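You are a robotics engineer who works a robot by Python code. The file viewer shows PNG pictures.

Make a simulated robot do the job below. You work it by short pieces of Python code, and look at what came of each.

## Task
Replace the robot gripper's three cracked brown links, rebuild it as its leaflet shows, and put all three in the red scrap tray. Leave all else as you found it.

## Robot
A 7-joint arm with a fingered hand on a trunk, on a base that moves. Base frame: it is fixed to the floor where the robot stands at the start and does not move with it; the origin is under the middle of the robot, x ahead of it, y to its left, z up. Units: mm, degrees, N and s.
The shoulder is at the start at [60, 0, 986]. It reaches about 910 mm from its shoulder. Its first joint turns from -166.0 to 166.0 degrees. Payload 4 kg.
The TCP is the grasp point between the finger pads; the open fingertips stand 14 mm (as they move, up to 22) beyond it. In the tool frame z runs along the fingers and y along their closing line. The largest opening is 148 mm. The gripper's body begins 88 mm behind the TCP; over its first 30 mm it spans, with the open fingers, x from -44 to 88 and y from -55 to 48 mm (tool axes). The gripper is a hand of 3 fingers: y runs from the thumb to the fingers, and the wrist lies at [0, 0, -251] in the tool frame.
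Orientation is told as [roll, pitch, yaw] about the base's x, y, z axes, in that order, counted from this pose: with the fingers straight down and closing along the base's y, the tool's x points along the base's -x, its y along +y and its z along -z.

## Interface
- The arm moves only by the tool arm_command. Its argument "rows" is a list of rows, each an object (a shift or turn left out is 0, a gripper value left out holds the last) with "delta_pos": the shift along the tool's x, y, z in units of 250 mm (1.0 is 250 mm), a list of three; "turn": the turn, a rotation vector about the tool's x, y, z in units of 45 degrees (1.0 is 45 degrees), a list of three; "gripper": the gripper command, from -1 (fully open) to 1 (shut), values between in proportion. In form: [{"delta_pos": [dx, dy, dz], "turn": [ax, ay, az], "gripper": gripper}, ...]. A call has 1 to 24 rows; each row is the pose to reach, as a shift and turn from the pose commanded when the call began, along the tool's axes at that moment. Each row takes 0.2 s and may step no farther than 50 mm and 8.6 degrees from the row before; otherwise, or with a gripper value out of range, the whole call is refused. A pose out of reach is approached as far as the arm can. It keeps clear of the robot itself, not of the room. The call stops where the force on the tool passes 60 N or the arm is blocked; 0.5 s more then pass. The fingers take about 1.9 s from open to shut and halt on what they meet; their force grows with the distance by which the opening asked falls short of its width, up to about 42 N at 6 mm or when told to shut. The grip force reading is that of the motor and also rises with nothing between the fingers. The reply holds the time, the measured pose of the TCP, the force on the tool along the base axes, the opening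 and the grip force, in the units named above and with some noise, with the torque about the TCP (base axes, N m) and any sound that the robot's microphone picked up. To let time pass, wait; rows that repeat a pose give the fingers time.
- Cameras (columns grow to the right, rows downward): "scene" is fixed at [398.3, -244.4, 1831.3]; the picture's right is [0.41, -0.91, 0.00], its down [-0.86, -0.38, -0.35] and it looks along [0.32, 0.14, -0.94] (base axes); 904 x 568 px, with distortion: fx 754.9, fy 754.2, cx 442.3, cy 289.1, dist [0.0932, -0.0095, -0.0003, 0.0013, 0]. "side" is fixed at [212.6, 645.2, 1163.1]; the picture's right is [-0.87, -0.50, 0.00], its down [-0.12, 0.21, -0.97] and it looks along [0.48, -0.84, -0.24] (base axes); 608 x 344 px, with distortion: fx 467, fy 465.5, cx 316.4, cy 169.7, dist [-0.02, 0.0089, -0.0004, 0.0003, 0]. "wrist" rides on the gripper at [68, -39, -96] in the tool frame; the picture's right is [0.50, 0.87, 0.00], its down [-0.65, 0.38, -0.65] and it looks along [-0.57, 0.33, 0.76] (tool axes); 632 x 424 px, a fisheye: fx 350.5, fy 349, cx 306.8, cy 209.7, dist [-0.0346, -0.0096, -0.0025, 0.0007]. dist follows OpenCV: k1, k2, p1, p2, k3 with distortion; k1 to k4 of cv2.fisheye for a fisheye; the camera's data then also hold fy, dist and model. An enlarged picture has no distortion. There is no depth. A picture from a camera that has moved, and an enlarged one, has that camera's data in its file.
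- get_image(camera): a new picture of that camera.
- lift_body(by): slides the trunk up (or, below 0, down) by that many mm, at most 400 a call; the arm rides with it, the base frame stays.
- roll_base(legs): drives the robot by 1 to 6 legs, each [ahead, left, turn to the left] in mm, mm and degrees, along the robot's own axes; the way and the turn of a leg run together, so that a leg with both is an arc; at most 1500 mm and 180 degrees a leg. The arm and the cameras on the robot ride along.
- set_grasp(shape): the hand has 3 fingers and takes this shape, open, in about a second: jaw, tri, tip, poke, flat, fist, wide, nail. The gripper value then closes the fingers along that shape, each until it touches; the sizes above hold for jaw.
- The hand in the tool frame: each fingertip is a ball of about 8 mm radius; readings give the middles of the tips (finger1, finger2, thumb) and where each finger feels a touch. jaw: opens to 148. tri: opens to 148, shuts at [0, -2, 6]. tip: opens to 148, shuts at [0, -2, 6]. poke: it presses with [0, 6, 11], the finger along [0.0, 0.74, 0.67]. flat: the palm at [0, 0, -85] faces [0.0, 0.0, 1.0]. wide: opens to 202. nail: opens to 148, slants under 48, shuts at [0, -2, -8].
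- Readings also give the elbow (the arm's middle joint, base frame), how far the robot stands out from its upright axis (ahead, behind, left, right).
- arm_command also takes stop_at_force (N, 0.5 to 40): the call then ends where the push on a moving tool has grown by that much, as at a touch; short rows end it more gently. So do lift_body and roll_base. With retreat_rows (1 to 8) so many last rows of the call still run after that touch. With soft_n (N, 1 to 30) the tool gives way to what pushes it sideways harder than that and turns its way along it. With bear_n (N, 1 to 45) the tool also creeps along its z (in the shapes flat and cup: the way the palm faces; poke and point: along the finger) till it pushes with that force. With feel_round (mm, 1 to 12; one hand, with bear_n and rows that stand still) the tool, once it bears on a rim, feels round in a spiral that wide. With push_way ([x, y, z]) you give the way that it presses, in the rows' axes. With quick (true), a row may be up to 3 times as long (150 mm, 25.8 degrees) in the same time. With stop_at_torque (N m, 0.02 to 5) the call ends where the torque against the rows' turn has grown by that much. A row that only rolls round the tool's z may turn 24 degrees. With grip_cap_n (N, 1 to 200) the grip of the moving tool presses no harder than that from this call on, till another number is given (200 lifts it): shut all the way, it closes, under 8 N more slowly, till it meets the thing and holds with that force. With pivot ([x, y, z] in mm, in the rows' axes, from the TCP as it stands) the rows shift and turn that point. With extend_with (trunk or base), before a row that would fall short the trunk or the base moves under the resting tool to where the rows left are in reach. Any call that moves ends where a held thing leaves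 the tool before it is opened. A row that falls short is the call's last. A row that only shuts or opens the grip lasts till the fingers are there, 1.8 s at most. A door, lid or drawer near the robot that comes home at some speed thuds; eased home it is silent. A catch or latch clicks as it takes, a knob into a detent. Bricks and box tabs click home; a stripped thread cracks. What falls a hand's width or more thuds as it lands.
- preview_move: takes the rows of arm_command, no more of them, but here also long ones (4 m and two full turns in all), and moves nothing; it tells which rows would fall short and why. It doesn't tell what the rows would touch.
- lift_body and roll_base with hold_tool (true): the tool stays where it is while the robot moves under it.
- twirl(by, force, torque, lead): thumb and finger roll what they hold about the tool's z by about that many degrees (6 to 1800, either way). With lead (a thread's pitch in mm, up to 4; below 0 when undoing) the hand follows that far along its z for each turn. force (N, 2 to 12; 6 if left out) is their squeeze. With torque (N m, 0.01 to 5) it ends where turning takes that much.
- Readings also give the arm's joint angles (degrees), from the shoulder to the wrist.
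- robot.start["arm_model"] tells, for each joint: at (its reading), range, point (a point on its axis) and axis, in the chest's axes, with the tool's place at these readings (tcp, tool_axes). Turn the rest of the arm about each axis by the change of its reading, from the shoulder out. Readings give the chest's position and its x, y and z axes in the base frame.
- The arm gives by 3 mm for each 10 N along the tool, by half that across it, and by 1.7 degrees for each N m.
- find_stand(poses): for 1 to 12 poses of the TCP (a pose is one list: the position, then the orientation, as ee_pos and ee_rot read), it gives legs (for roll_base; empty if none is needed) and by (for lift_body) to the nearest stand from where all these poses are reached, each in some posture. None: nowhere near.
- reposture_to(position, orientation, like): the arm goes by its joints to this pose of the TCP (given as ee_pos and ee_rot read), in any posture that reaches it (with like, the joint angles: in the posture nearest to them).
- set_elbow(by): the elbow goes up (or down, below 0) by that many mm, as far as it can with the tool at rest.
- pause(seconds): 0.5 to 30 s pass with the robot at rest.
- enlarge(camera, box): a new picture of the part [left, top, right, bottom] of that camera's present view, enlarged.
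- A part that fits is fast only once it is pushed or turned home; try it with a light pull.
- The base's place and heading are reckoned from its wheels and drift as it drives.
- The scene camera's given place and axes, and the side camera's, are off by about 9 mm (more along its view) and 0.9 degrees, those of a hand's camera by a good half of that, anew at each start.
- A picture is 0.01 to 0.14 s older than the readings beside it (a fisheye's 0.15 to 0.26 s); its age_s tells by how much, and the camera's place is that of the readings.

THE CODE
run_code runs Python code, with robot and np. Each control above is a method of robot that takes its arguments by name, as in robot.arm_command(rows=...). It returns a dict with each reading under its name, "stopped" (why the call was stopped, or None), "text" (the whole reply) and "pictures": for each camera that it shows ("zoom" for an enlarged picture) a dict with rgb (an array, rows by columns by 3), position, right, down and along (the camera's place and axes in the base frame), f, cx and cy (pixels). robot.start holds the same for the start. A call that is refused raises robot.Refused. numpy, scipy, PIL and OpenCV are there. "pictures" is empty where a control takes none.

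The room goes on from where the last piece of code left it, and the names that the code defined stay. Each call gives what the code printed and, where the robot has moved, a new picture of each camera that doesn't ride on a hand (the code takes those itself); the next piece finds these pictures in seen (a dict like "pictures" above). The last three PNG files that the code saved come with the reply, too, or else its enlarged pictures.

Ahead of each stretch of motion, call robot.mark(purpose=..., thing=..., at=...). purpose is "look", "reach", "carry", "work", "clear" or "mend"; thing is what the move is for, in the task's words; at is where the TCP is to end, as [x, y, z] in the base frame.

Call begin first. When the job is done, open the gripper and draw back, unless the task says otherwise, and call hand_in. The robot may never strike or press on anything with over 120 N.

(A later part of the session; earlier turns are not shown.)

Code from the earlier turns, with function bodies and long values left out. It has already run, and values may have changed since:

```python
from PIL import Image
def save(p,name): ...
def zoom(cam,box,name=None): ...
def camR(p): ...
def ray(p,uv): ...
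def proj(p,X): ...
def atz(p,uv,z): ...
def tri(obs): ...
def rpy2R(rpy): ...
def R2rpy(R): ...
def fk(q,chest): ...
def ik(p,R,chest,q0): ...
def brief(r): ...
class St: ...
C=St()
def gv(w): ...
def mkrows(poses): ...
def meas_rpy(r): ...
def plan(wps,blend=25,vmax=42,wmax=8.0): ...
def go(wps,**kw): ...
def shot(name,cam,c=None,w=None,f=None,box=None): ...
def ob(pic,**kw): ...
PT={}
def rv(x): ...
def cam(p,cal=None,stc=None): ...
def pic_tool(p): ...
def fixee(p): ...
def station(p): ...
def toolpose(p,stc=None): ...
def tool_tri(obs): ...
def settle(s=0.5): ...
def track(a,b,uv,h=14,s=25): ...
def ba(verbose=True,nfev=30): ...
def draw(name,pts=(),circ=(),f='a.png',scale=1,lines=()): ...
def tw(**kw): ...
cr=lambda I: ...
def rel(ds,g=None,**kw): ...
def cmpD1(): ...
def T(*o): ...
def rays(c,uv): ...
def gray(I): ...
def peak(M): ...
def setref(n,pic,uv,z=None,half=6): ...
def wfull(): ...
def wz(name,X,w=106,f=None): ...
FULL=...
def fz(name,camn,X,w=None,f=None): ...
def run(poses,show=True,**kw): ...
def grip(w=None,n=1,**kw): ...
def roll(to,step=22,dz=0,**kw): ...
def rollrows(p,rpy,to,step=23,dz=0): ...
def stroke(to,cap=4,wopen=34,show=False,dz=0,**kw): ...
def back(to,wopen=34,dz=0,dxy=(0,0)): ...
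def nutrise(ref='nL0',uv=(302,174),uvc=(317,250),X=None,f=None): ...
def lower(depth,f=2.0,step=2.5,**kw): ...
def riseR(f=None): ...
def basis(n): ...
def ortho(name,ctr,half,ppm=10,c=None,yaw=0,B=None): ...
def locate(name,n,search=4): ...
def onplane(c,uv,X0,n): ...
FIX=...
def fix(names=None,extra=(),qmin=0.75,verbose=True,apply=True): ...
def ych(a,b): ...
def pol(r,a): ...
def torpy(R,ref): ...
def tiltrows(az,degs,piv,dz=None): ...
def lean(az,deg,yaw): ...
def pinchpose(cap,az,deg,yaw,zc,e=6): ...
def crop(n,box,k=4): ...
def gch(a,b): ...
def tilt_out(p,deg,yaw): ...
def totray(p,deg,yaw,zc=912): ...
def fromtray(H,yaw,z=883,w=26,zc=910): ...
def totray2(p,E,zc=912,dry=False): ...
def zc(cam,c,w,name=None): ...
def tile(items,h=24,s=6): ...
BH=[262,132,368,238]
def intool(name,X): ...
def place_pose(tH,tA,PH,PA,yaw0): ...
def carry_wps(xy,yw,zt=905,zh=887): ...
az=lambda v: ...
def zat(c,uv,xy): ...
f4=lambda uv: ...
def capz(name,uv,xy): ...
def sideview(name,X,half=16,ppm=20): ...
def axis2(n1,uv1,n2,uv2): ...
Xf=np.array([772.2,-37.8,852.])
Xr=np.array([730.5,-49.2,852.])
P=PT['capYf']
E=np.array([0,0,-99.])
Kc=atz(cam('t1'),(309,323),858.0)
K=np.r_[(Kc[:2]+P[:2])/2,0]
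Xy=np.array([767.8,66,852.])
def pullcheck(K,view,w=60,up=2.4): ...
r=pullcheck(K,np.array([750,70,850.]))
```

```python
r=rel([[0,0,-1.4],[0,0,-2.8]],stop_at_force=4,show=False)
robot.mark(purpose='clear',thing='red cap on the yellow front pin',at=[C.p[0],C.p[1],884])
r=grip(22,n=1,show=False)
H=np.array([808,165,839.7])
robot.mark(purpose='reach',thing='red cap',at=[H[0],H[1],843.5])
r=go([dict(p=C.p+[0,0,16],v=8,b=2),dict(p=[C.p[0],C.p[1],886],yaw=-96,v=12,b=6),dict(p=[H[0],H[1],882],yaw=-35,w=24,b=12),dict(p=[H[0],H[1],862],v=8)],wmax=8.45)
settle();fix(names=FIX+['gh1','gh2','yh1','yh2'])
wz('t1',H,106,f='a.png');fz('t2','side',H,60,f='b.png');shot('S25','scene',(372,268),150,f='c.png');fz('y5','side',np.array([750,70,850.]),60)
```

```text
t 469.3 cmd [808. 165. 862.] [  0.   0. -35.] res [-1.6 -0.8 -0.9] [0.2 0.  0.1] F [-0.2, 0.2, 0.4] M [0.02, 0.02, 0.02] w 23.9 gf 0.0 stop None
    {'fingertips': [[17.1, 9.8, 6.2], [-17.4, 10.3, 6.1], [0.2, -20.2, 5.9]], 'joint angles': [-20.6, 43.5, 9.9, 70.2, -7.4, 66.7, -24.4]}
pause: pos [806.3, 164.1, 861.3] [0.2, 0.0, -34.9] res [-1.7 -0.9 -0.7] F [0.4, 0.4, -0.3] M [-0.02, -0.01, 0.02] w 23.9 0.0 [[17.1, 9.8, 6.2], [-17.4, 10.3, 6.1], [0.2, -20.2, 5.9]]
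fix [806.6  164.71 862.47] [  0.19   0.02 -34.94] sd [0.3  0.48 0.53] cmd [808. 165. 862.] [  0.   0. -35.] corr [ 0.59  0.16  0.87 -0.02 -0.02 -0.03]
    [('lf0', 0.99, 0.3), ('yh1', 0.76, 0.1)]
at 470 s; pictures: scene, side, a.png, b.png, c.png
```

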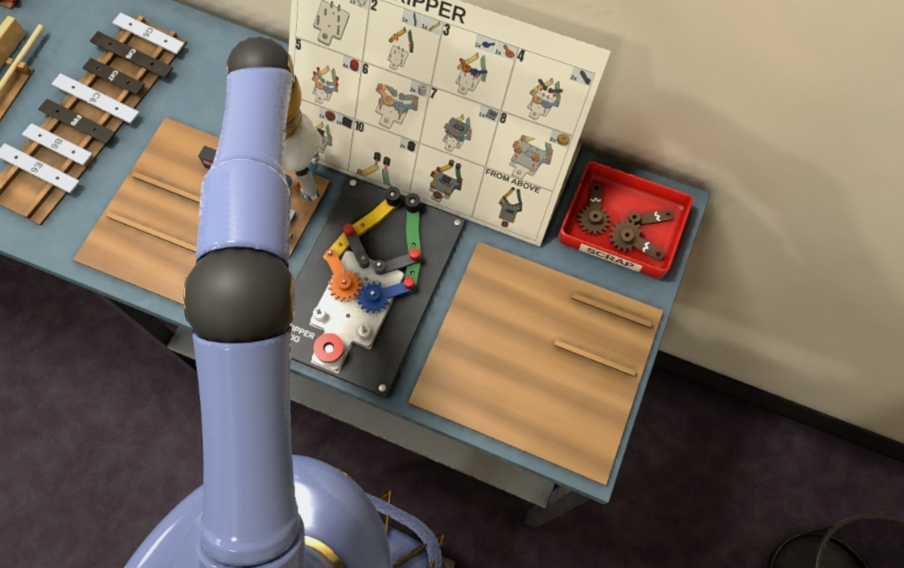

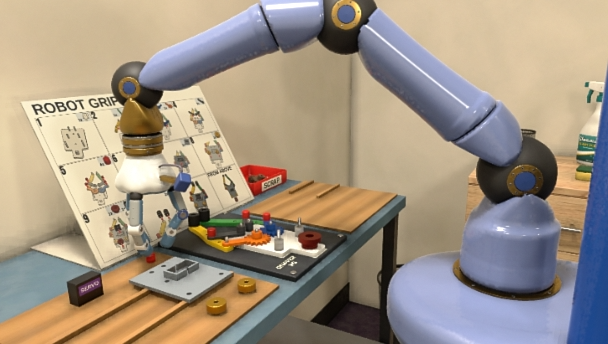

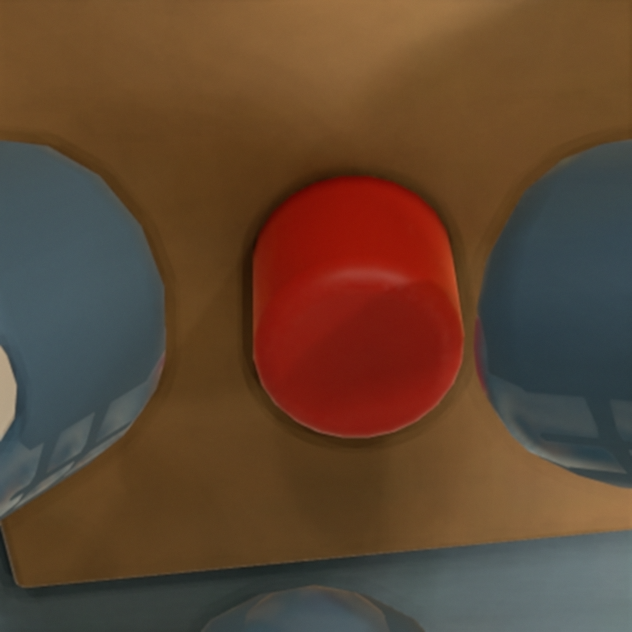

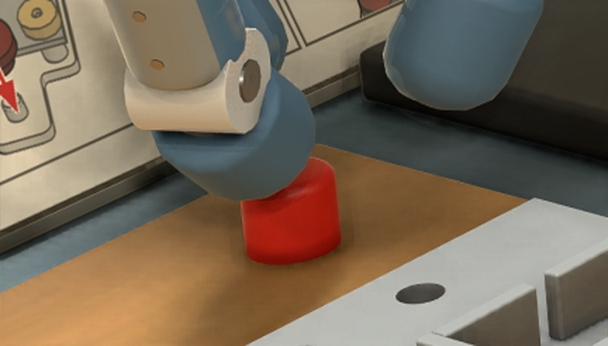

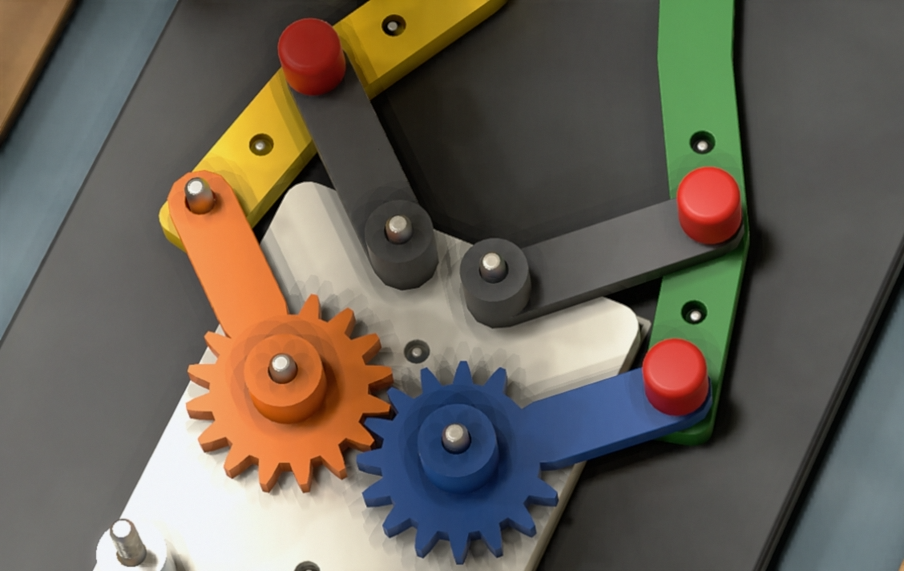

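```python
u2,q_=track('S22','S25',(191.5,185),7,9);d=atz(cam('S25'),u2,854.6)-atz(cam('S22'),(191.5,185),854.6);print(d,q_);PT['pinYr']=PT['pinYr']+d;P=PT['pinYr'];print(P)
H=atz(cam('t1'),(359,354),839.5);print(H)
r=go([dict(p=[H[0],H[1],855],yaw=-35,v=7,b=2),dict(p=[H[0],H[1],843.6],v=6)],show=False);print(r['wrist_force'],r['ee_pos'])
r=grip(None,n=3,grip_cap_n=3.5)
shot('c3a','wrist',box=BH)
if r['gripper_width']>6:
    robot.mark(purpose='carry',thing='red cap onto the yellow finger\'s rear pin',at=[P[0],P[1],863])
    r=go([dict(p=C.p+[0,0,10],v=8,b=3),dict(p=[C.p[0],C.p[1],888],yaw=-30,v=18,b=16),dict(p=[P[0],P[1],888],yaw=21,b=6),dict(p=[P[0],P[1],877],v=6)],wmax=8.45)
    settle();fix(names=FIX+['gh1','gh2','yh1','yh2'])
    shot('t1','wrist',box=BH,f='a.png');fz('t2','side',P+[0,0,5],45,f='b.png');shot('t0','wrist',f='c.png')
```

```text
[-0.03 -1.    0.  ] 0.95584536
[725.58  74.27 854.6 ]
[810.44 167.99 839.5 ]
[-0.5, -0.6, 0.3] [810.2, 169.2, 842.9]
t 472.5 cmd [810.44 167.99 843.6 ] [  0.   0. -35.] res [-0.34  1.21 -0.6 ] [0.2 0.  0.1] F [0.4, 0.5, 0.0] M [0.01, -0.01, -0.04] w 9.1 gf 3.7 stop None
    {'mean force': [-0.08, -0.07, 0.19], 'fingertips': [[11.8, 7.4, 6.0], [-11.1, 6.1, 6.3], [0.3, -13.0, 5.7]], 'touch': [[6.6, 5.0, 5.8], [-6.6, 4.8, 7.6], [0.6, -6.9, 5.8]], 'joint angles': [-20.9, 45.6, 9.8, 69.8, -7.6, 65.0, -24.2]}
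t 475.2 cmd [725.58  74.27 877.  ] [ 0.  0. 21.] res [ 1.62  1.43 -0.4 ] [0.3 0.  0.2] F [0.5, 0.6, -0.3] M [0.02, -0.01, 0.01] w 9.2 gf 3.3 stop None
    {'fingertips': [[11.8, 7.4, 6.0], [-11.1, 6.1, 6.3], [0.3, -13.0, 5.7]], 'touch': [[6.4, 4.7, 5.8], [-6.1, 3.9, 6.2], [0.3, -7.4, 5.7]], 'joint angles': [-2.7, 25.8, 23.0, 100.0, -11.4, 56.6, -81.4]}
pause: pos [727.4, 75.7, 876.6] [0.2, 0.2, 21.3] res [ 1.82  1.43 -0.4 ] F [0.1, -0.5, 0.1] M [-0.04, -0.01, 0.0] w 9.2 3.5 [[11.8, 7.4, 6.0], [-11.1, 6.1, 6.3], [0.3, -13.0, 5.7]]
fix [726.18  73.54 877.53] [ 0.18  0.17 21.23] sd [0.42 0.27 0.42] cmd [725.58  74.27 877.  ] [ 0.  0. 21.] corr [-0.54 -1.5   0.46 -0.    0.01  0.01]
    [('rFL', 0.92, 0.2), ('lf5', 0.99, 0.2), ('gh1', 0.76, 0.2)]
at 476 s; pictures: scene, side, a.png, b.png, c.png
```

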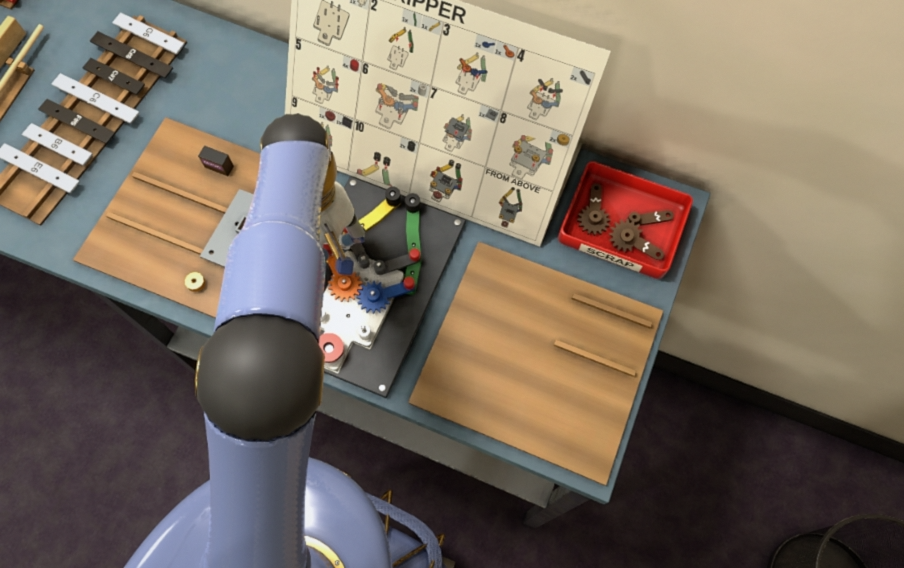

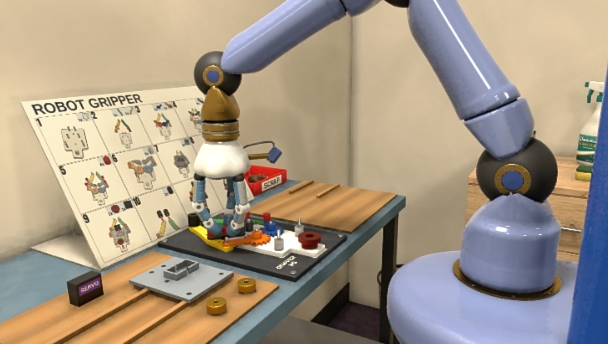

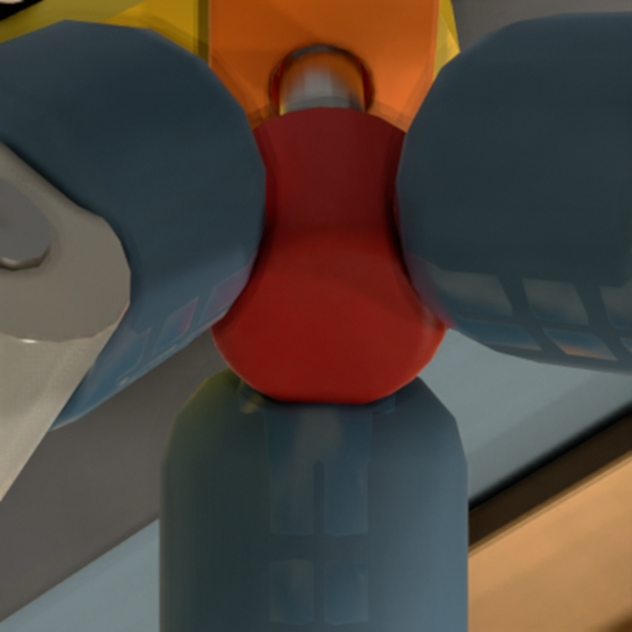

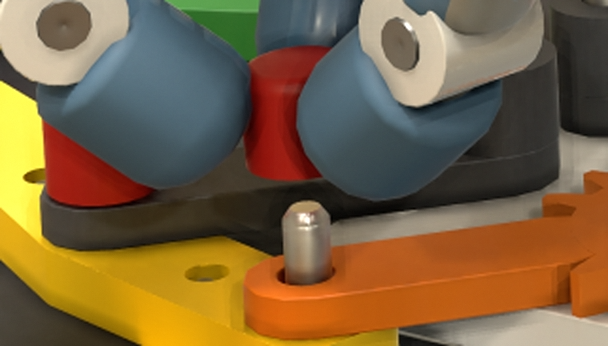

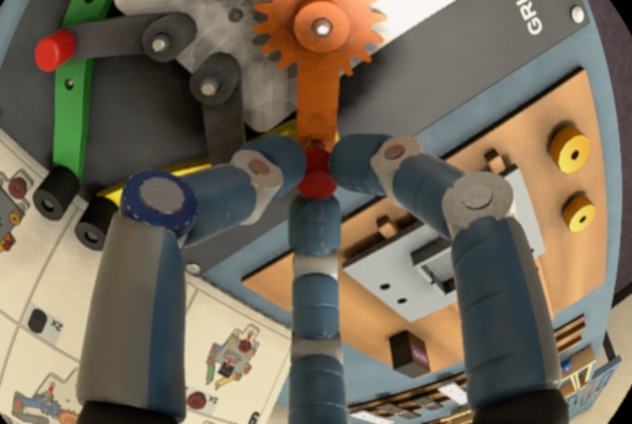

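```python
kb=axis2('t1',(326,198),'t2',(302.5,158));kt=axis2('t1',(329,318),'t2',(304,62));pn=axis2('t1',(321,100),'t2',(307.3,245));print(kb,kt,pn)
d=pn[0]-kb[0];print(d)
z0=C.p[2];q=C.p+[d[0],d[1],0];E=C.rpy.copy()
r=go([dict(p=[q[0],q[1],z0-2.5],v=3,b=0.5),dict(p=[q[0],q[1],864.8],v=3)],stop_at_force=2.5)
fz('t3','side',P+[0,0,0],45,f='a.png')
if not r['stopped']:
    K=np.r_[pn[0],0]
    robot.mark(purpose='work',thing='press the red cap home',at=[K[0],K[1],874])
    r=grip(21,n=1,show=False)
    r=run([(K+[0,0,z_],E,None) for z_ in (868,874,879,882)],show=False)
    r=grip(None,n=1,grip_cap_n=4,show=False);print(r.get('heard'),r['ee_pos'])
    fz('y3','side',P+[0,0,0],45,f='b.png')
```

```text
(array([725.67,  74.47]), np.float64(860.2164189065863), np.float64(861.4826505008939)) (array([725.37,  73.59]), np.float64(874.5508468950497), np.float64(874.2109160706307)) (array([725.62,  74.5 ]), np.float64(847.8165344767822), np.float64(849.6625974375502))
[-0.06  0.03]
t 477.2 cmd [726.12  73.56 864.8 ] [ 0.  0. 21.] res [ 1.08  0.04 -1.9 ] [0.2 0.2 0.3] F [0.8, -0.6, 0.6] M [0.01, -0.05, 0.02] w 9.2 gf 3.4 stop None
    {'fingertips': [[11.8, 7.4, 6.0], [-11.1, 6.1, 6.3], [0.3, -13.0, 5.7]], 'touch': [[7.5, 6.1, 6.5], [-5.9, 3.3, 6.7], [-0.6, -7.2, 6.4]], 'joint angles': [-2.9, 26.9, 22.7, 100.6, -12.0, 54.9, -80.9]}
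None [726.4, 75.8, 879.9]
at 481 s; pictures: scene, side, a.png, b.png
```

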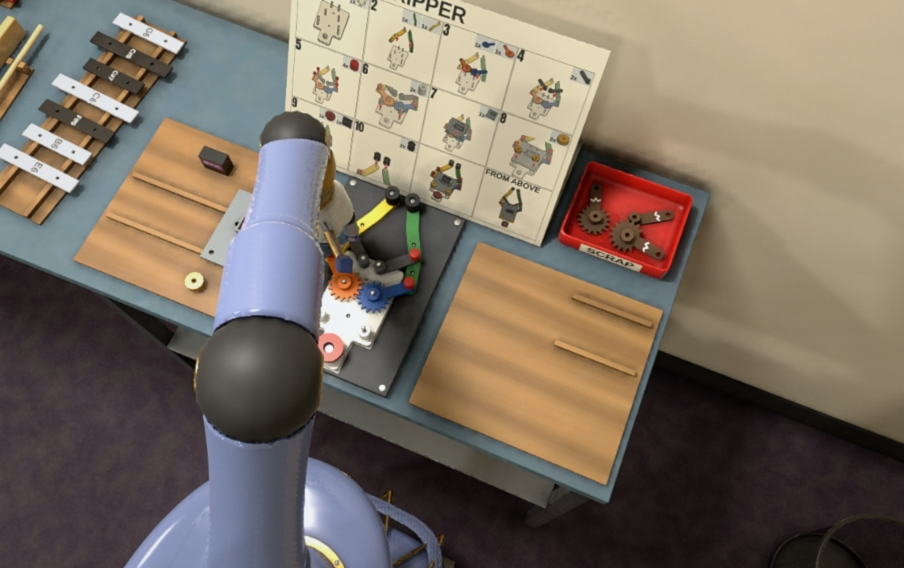

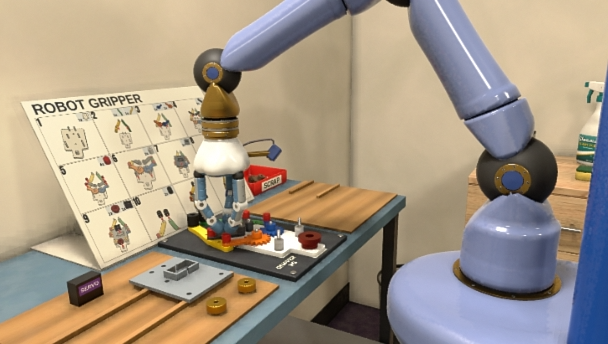

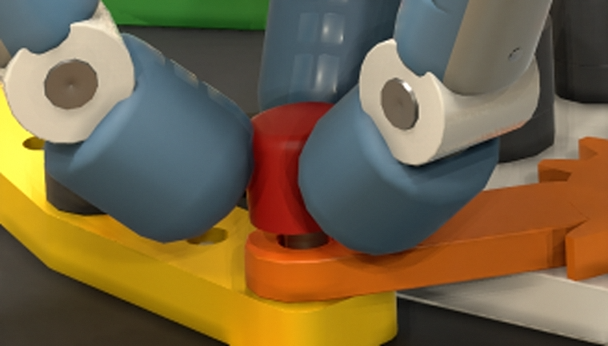

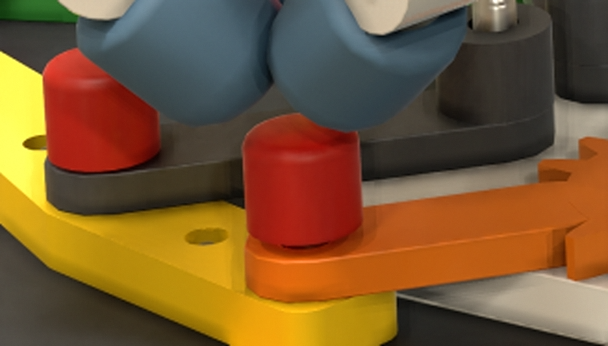

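```python
K=K+[-0.4,-0.35,0]
r=run([(K+[0,0,z_],E,None) for z_ in (879,875,871,868,865.5,865,865)])
fz('y4','side',P+[0,0,0],45)
Xy=np.array([725.6,74.5,852.])
Image.fromarray(np.hstack([sideview(n,Xy,12) for n in ('D13','D1','y3','y4')])).save('c.png')
if r.get('heard')=='snap':
    robot.mark(purpose='work',thing='check the red cap with a light pull',at=[K[0],K[1],864])
    r=pullcheck(K,np.array([735,72,850.]))
```

```text
t 482.4 cmd [725.22  74.15 865.  ] [ 0.  0. 21.] res [1.38 0.95 6.3 ] [ 0.2 -0.3  0.1] F [-0.7, -1.8, 22.8] M [-0.02, -0.01, 0.01] w 0.0 gf 3.8 stop None
    {'fingertips': [[6.5, 5.4, 5.4], [-6.1, 4.4, 5.8], [0.1, -4.3, 6.1]], 'touch': [None, None, [1.3, -4.3, 11.6]], 'joint angles': [-2.8, 26.0, 22.9, 100.4, -11.7, 55.7, -80.9], 'heard': 'snap'}
None 21.2
None [726.7, 74.9, 858.3]
t 486.8 cmd [725.22  74.15 863.7 ] [ 0.  0. 21.] res [ 1.18 -0.15 -2.8 ] [0.1 0.  0.1] F [0.3, -0.6, -0.6] M [0.0, -0.01, -0.01] w 10.3 gf 2.6 stop None
    {'fingertips': [[12.1, 8.2, 6.0], [-12.4, 6.9, 5.9], [-0.2, -12.1, 5.8]], 'touch': [[7.8, 4.4, 7.1], [-6.3, 5.0, 6.4], [1.3, -5.8, 5.0]], 'joint angles': [-2.9, 26.8, 22.7, 101.3, -12.2, 54.2, -80.6]}
at 487 s; pictures: scene, side, c.png, a.png, b.png
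```

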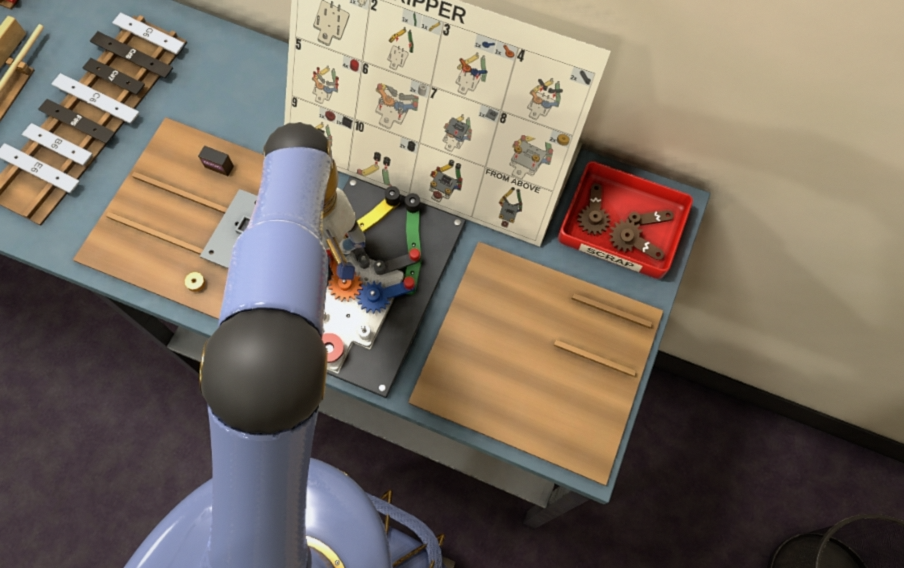

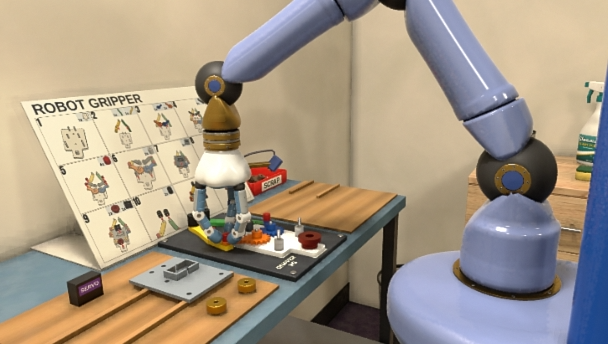

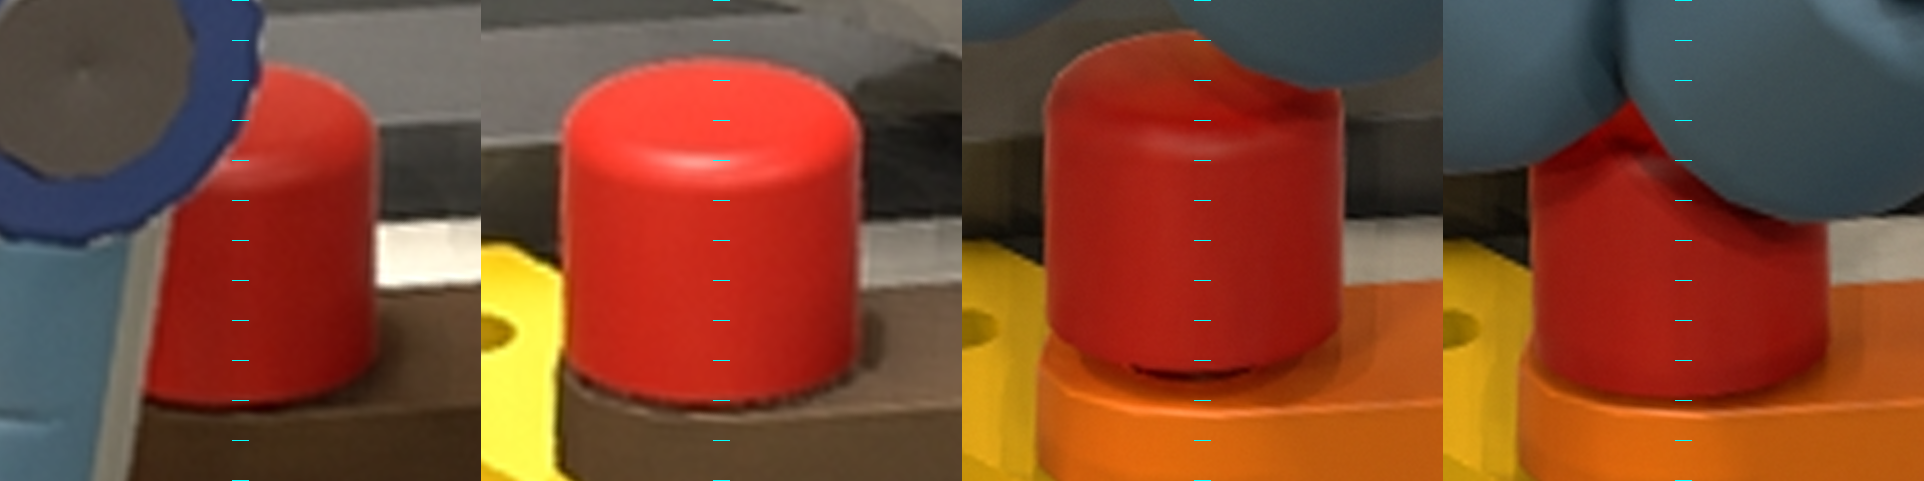

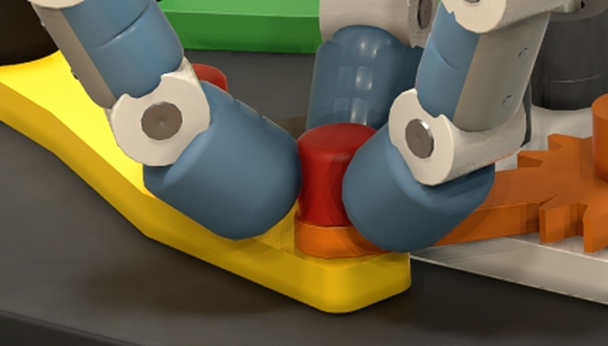

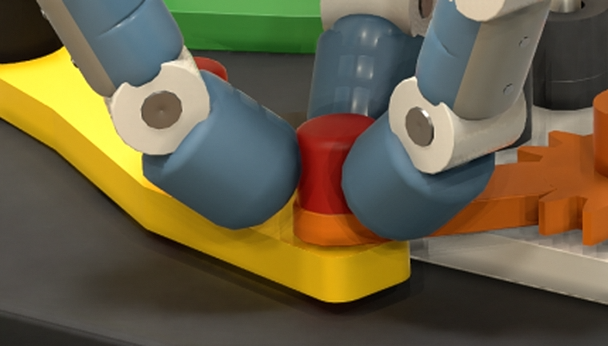

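```python
r=rel([[0,0,-1.4],[0,0,-2.6]],stop_at_force=4,show=False)
robot.mark(purpose='clear',thing='red cap on the yellow rear pin',at=[C.p[0],C.p[1],884])
r=grip(22,n=1,show=False)
P=atz(cam('S25'),(708,198),859.8);print(P)
robot.mark(purpose='mend',thing='red cap that stands proud on the green front pin',at=[P[0],P[1],863.5])
r=go([dict(p=C.p+[0,0,16],v=8,b=2),dict(p=[C.p[0],C.p[1],888],v=14,b=8),dict(p=[P[0],P[1],888],yaw=23,w=22,b=8),dict(p=[P[0],P[1],876],v=7,b=1),dict(p=[P[0],P[1],864.5],v=6)])
settle();fix(names=FIX+['gh1','gh2','yh1','yh2'])
shot('p0','side',proj(cam(FULL['side']),np.array([760,-40,850.])),60,f='b.png');shot('t1','wrist',box=[215,90,415,290],f='c.png')
```

```text
[771.32 -37.42 859.8 ]
t 491.2 cmd [771.32 -37.42 864.5 ] [ 0.  0. 23.] res [-0.02  1.22 -1.8 ] [ 0.  -0.1  0.2] F [0.0, 0.1, 0.0] M [0.02, 0.05, -0.03] w 22.1 gf 0.0 stop None
    {'fingertips': [[16.4, 9.5, 6.4], [-16.2, 8.8, 6.7], [0.1, -19.9, 5.6]], 'joint angles': [9.3, 29.3, 20.6, 96.5, -11.9, 56.2, -97.7]}
pause: pos [771.5, -36.3, 862.4] [0.0, -0.1, 23.1] res [ 0.18  1.12 -2.1 ] F [0.2, -0.1, 0.3] M [0.01, -0.03, 0.01] w 22.1 0.0 [[16.4, 9.5, 6.4], [-16.2, 8.8, 6.7], [0.1, -19.9, 5.6]]
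fix [771.62 -37.67 863.35] [ 0.01 -0.14 23.12] sd [0.22 0.29 0.33] cmd [771.32 -37.42 864.5 ] [ 0.  0. 23.] corr [-0.46 -1.76  0.73  0.01 -0.04  0.01]
    [('rFL', 0.84, 0.2), ('lf5', 0.95, 0.1), ('lf6', 1.0, 0.2), ('gh2', 0.76, 0.1), ('yh2', 0.78, 0.2)]
at 492 s; pictures: scene, side, b.png, c.png
```

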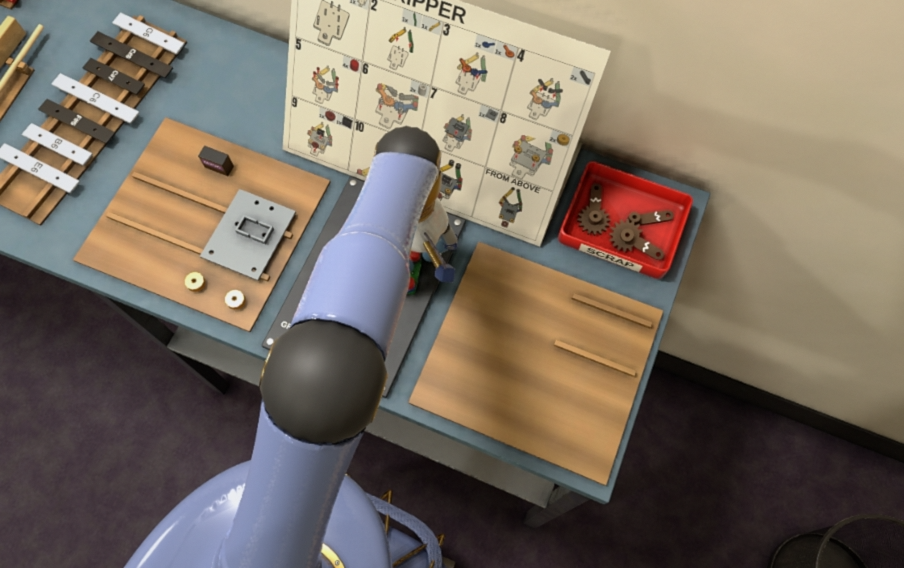

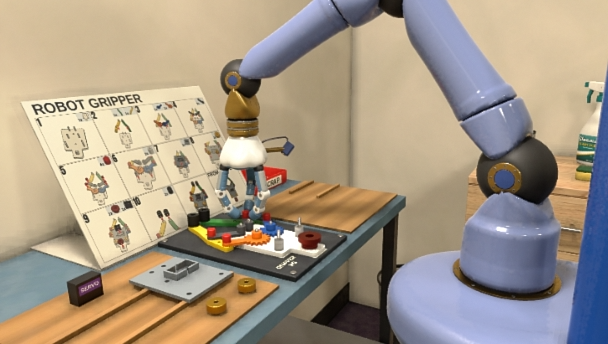

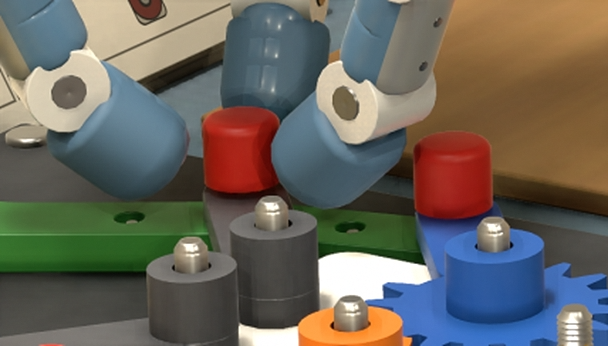

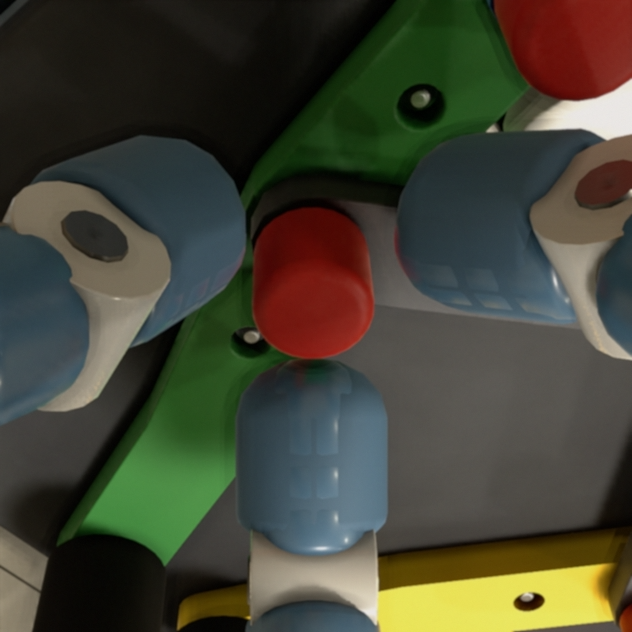

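```python
E=C.rpy.copy();K=np.array([771.6,-37.4,0]);u=pol(1,107)
r=run([(K+u*s_+[0,0,z_],E,None) for s_,z_ in [(3,863.5),(7,863.5),(11,864.2),(14.5,865.3),(17,866.3),(17,866.3),(17,866.3)]],grip_cap_n=15)
shot('p1','side',proj(cam(FULL['side']),np.array([760,-40,850.])),60,f='b.png');fz('t5','side',np.array([760,10,850.]),150,f='a.png');shot('t1','wrist',box=[175,90,425,340],f='c.png')
```

```text
t 493.6 cmd [766.63 -21.14 866.3 ] [ 0.  0. 23.] res [ 1.47 -2.06 -0.2 ] [-0.2 -0.1  0.1] F [2.2, -6.9, 0.4] M [-0.05, -0.02, 0.02] w 22.7 gf 0.1 stop None
    {'mean force': [2.18, -6.11, 1.11], 'fingertips': [[16.4, 9.5, 6.4], [-16.2, 8.8, 6.7], [-0.2, -21.3, 7.2]], 'touch': [None, None, [0.5, -16.7, 6.7]], 'joint angles': [7.8, 28.7, 20.9, 96.9, -12.1, 56.4, -95.7], 'heard': 'pop'}
at 494 s; pictures: scene, side, b.png, a.png, c.png
```

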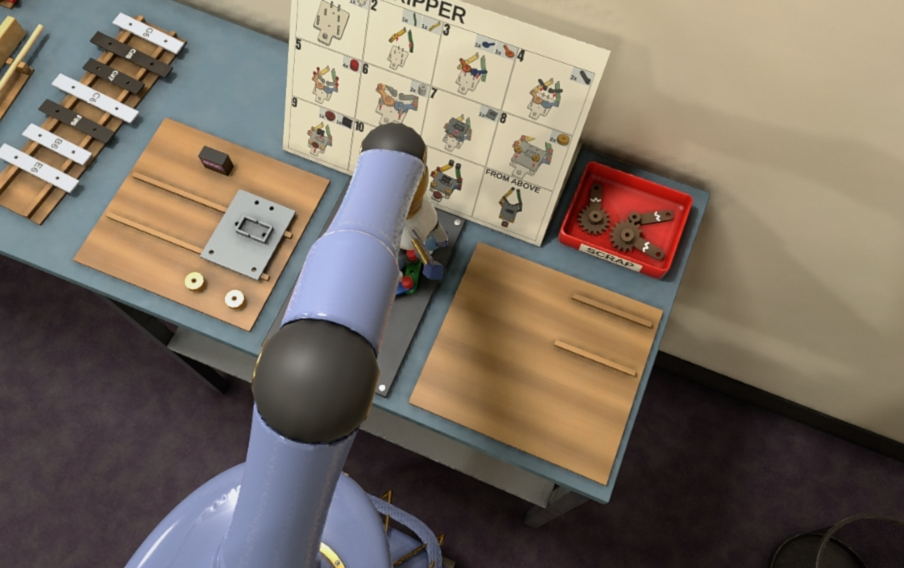

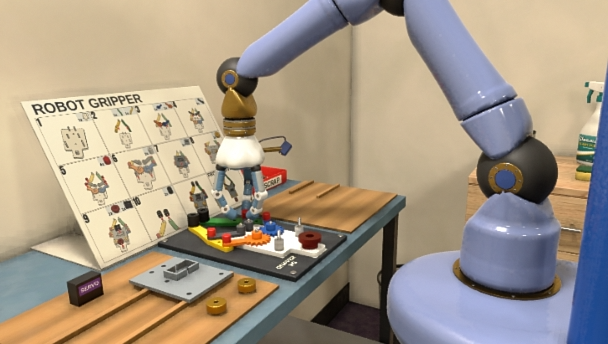

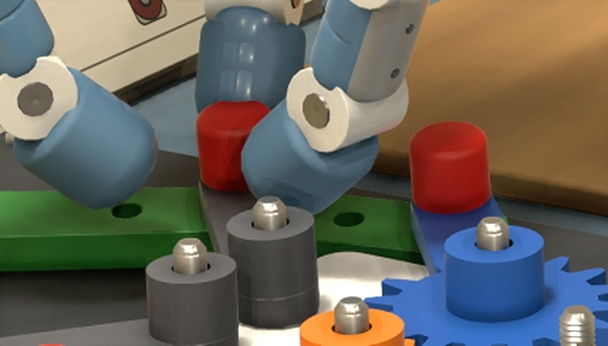

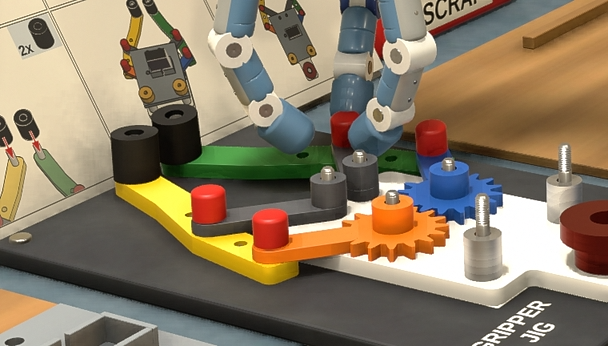

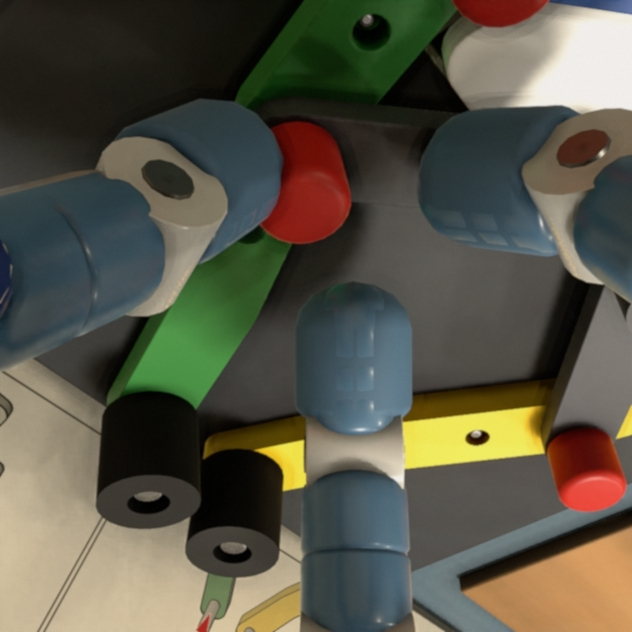

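```python
r=run([(K+u*s_+[0,0,z_],E,None) for s_,z_ in [(19.5,867),(22,867.8),(23.5,868.3),(23.5,868.3),(23.5,868.3)]])
shot('p1','side',proj(cam(FULL['side']),np.array([760,-40,850.])),60,f='b.png');fz('t5','side',np.array([760,10,850.]),150,f='a.png');shot('t1','wrist',box=[175,90,425,340],f='c.png')
```

```text
t 494.8 cmd [764.73 -14.93 868.3 ] [ 0.  0. 23.] res [ 4.97 -2.87  1.2 ] [-0.5 -0.3  0.2] F [6.1, -9.4, 3.6] M [-0.17, -0.12, 0.07] w 22.5 gf 0.1 stop None
    {'mean force': [6.61, -10.97, 3.18], 'fingertips': [[16.4, 9.5, 6.4], [-16.2, 8.8, 6.7], [-0.1, -20.1, 5.8]], 'touch': [None, None, [2.6, -20.1, 12.3]], 'joint angles': [7.0, 28.4, 20.9, 96.7, -12.3, 56.8, -94.8], 'heard': 'pop'}
at 495 s; pictures: scene, side, b.png, a.png, c.png
```

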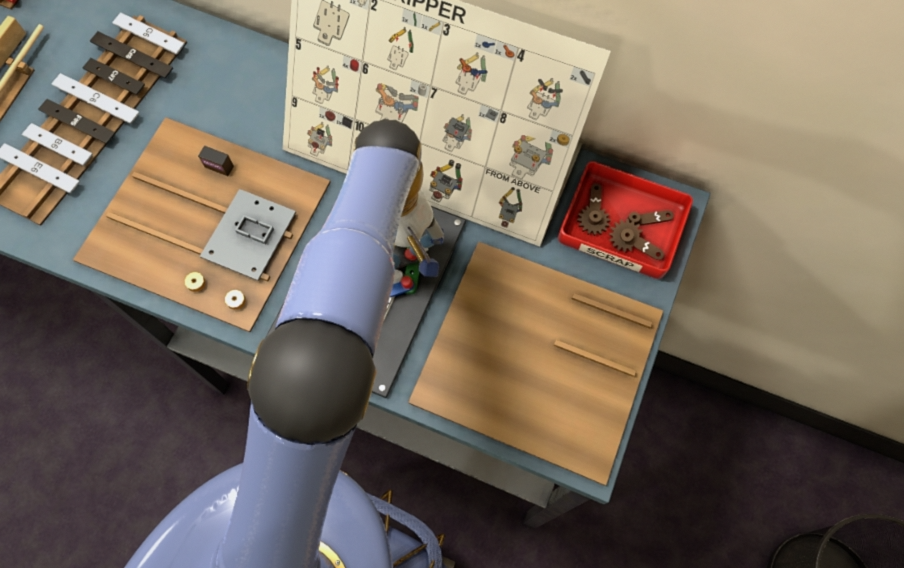

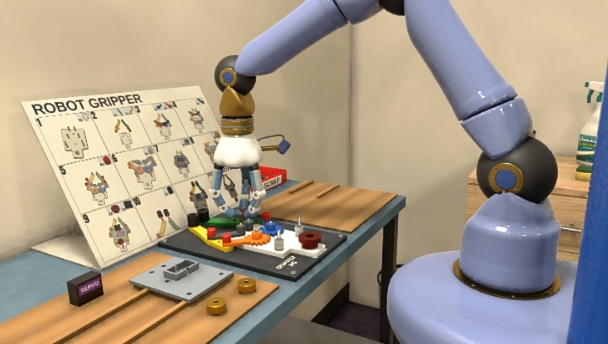

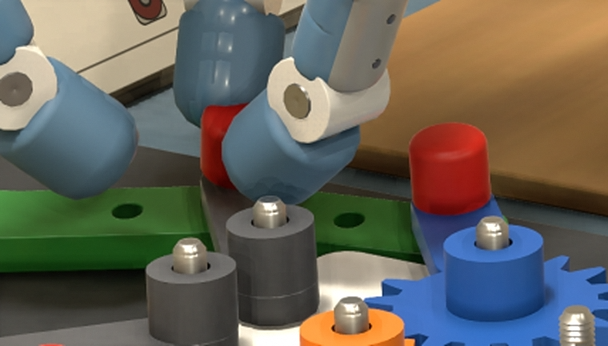

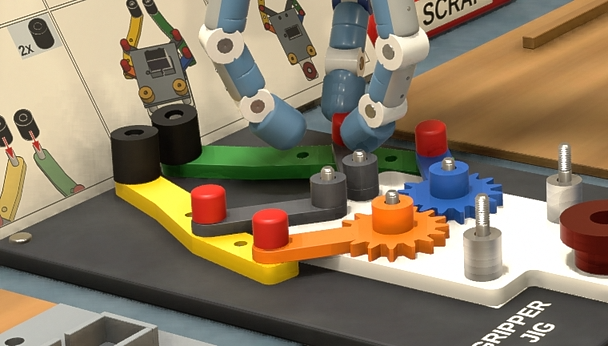

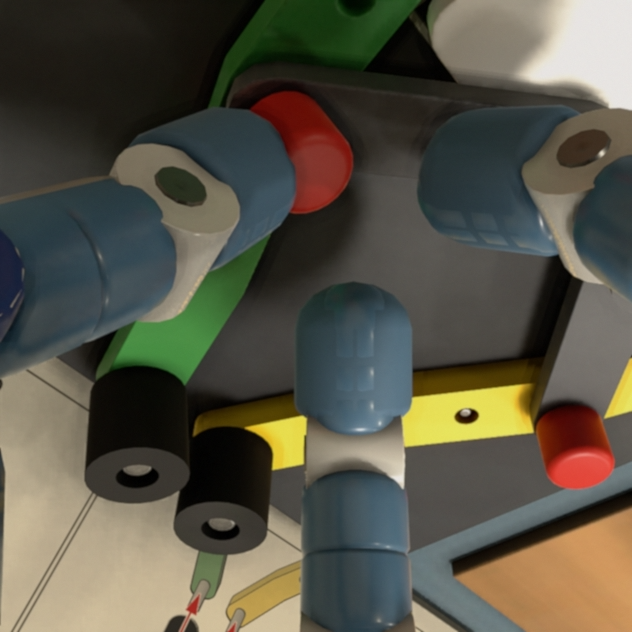

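```python
r=run([(K+u*s_+[0,0,z_],E,None) for s_,z_ in [(20,867.5),(15,866),(10,865),(5,864),(1,863),(0,862.8)]],grip_cap_n=3.5)
settle();fix(names=FIX+['gh1','gh2','yh1','yh2'])
shot('p1','side',proj(cam(FULL['side']),np.array([760,-40,850.])),60);fz('t5','side',np.array([760,10,850.]),150,f='b.png');shot('t1','wrist',box=[215,90,415,290],f='c.png')
Image.fromarray(np.vstack([np.hstack([sideview(n,Xf,12) for n in ('cg0','p0','p1')]),np.hstack([sideview(n,Xr,12) for n in ('cg0','p0','p1')])])).save('a.png')
```

```text
t 496.7 cmd [771.6 -37.4 862.8] [ 0.  0. 23.] res [ 0.7  0.8 -1.9] [ 0.1 -0.1  0.2] F [0.5, 0.4, -0.9] M [0.04, 0.01, -0.01] w 22.4 gf 0.1 stop None
    {'fingertips': [[16.4, 9.5, 6.4], [-16.2, 8.8, 6.7], [-0.3, -16.8, 4.5]], 'joint angles': [9.3, 29.6, 20.6, 96.3, -12.0, 56.2, -97.7]}
pause: pos [772.4, -36.7, 860.9] [0.1, -0.1, 23.1] res [ 0.8  0.7 -1.9] F [0.0, -0.6, -0.2] M [-0.02, 0.03, 0.0] w 21.9 0.1 [[16.4, 9.5, 6.4], [-16.2, 8.8, 6.7], [0.1, -18.1, 5.8]]
fix [772.72 -37.54 862.94] [ 0.03 -0.09 23.11] sd [0.22 0.34 0.42] cmd [771.6 -37.4 862.8] [ 0.  0. 23.] corr [ 0.27 -0.89  1.34  0.02 -0.03  0.01]
    [('rFL', 0.86, 0.2), ('lf6', 1.0, 0.2), ('gh2', 0.76, 0.1), ('yh2', 0.78, 0.2)]
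at 497 s; pictures: scene, side, b.png, c.png, a.png
```

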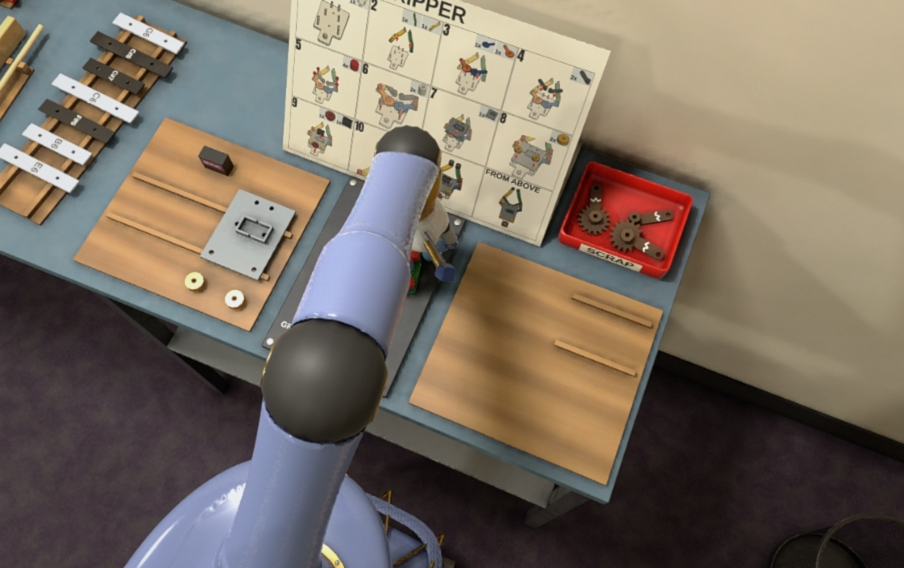

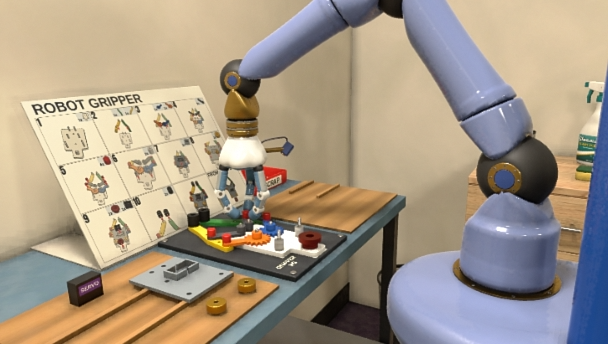

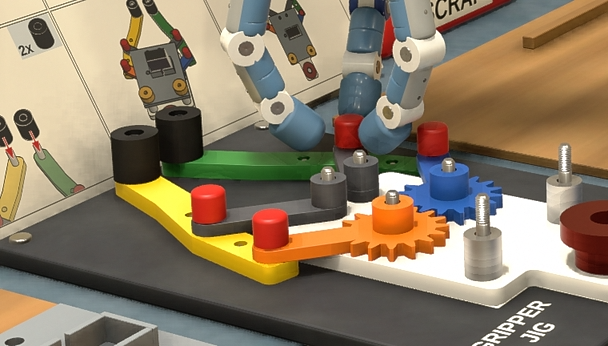

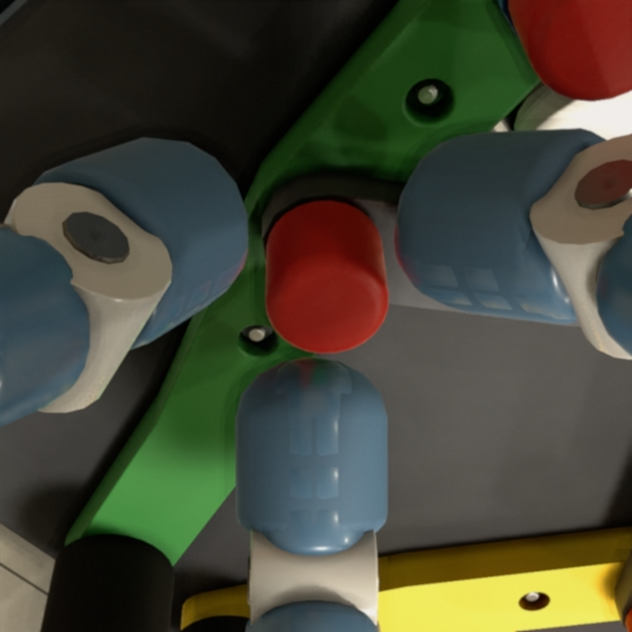

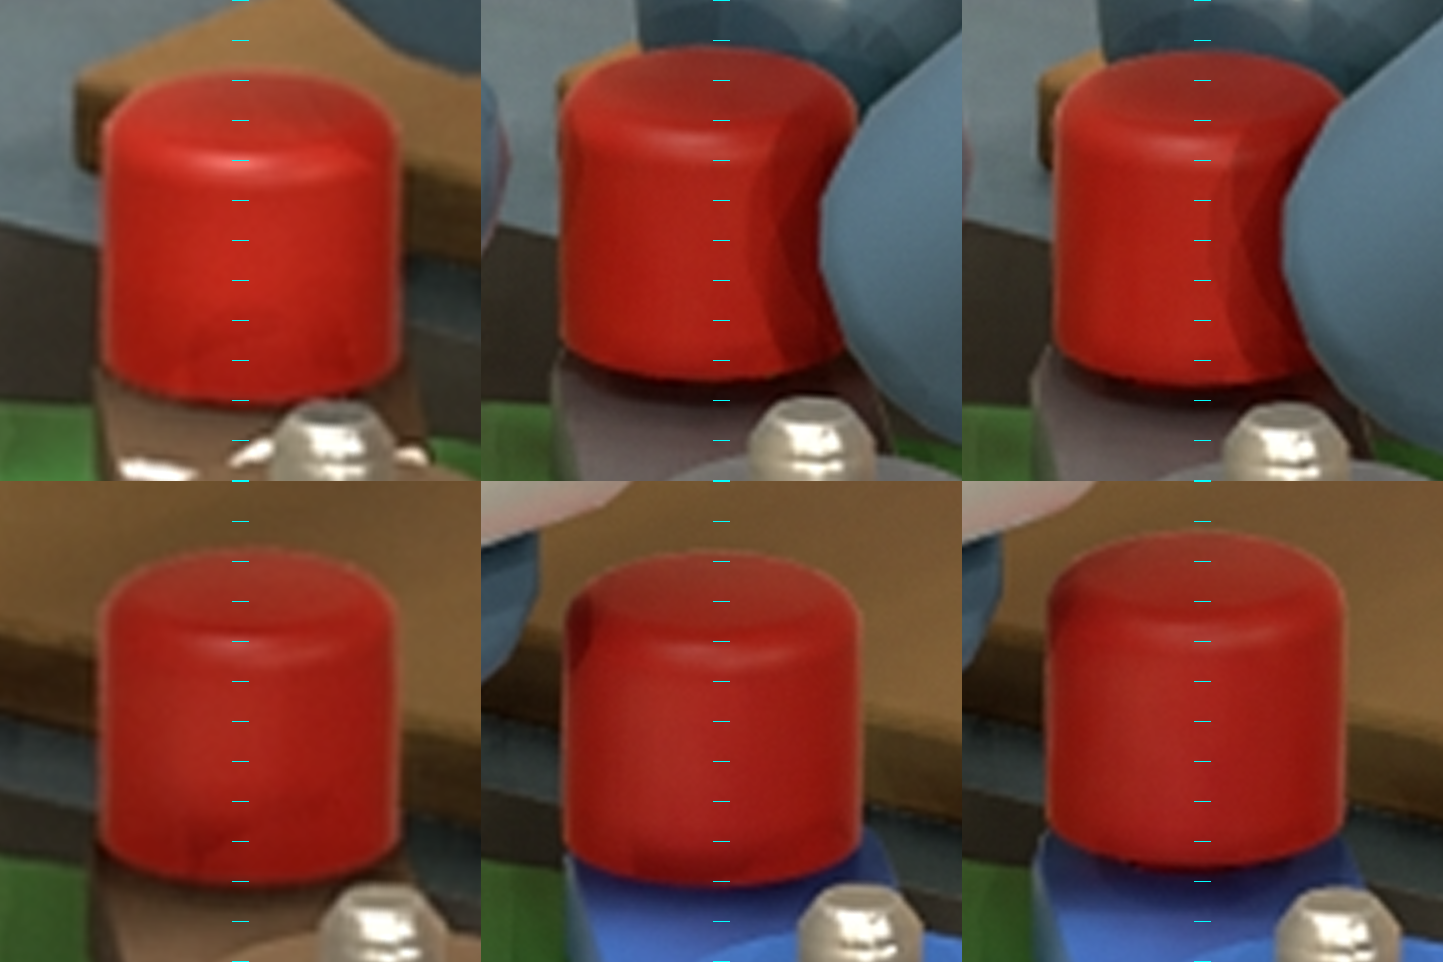

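```python
Kc=atz(cam('t1'),(327,304),859.8);print(Kc);K=np.r_[Kc[:2],0]
r=run([(K+[0,0,863],E,1.0)]*2,grip_cap_n=3.5,show=False)
r=rel([[0,0,2],[0,0,4.5],[0,0,6.5]],stop_at_force=3)
shot('p1','side',proj(cam(FULL['side']),np.array([760,-40,850.])),60,f='a.png')
```

```text
[770.98 -37.37 859.8 ]
t 498.9 cmd [770.98 -37.37 869.5 ] [ 0.  0. 23.] res [ 0.02  2.07 -1.6 ] [ 0.1 -0.1  0.2] F [-0.3, 0.1, 0.6] M [0.0, 0.0, 0.0] w 10.5 gf 3.2 stop None
    {'fingertips': [[11.4, 7.6, 6.5], [-10.6, 6.2, 5.6], [0.5, -12.8, 5.8]], 'touch': [[6.4, 3.9, 5.8], [-6.1, 3.0, 5.7], [0.0, -6.5, 6.8]], 'joint angles': [9.4, 28.8, 20.8, 96.2, -11.7, 57.0, -97.7]}
at 499 s; pictures: scene, side, a.png
```

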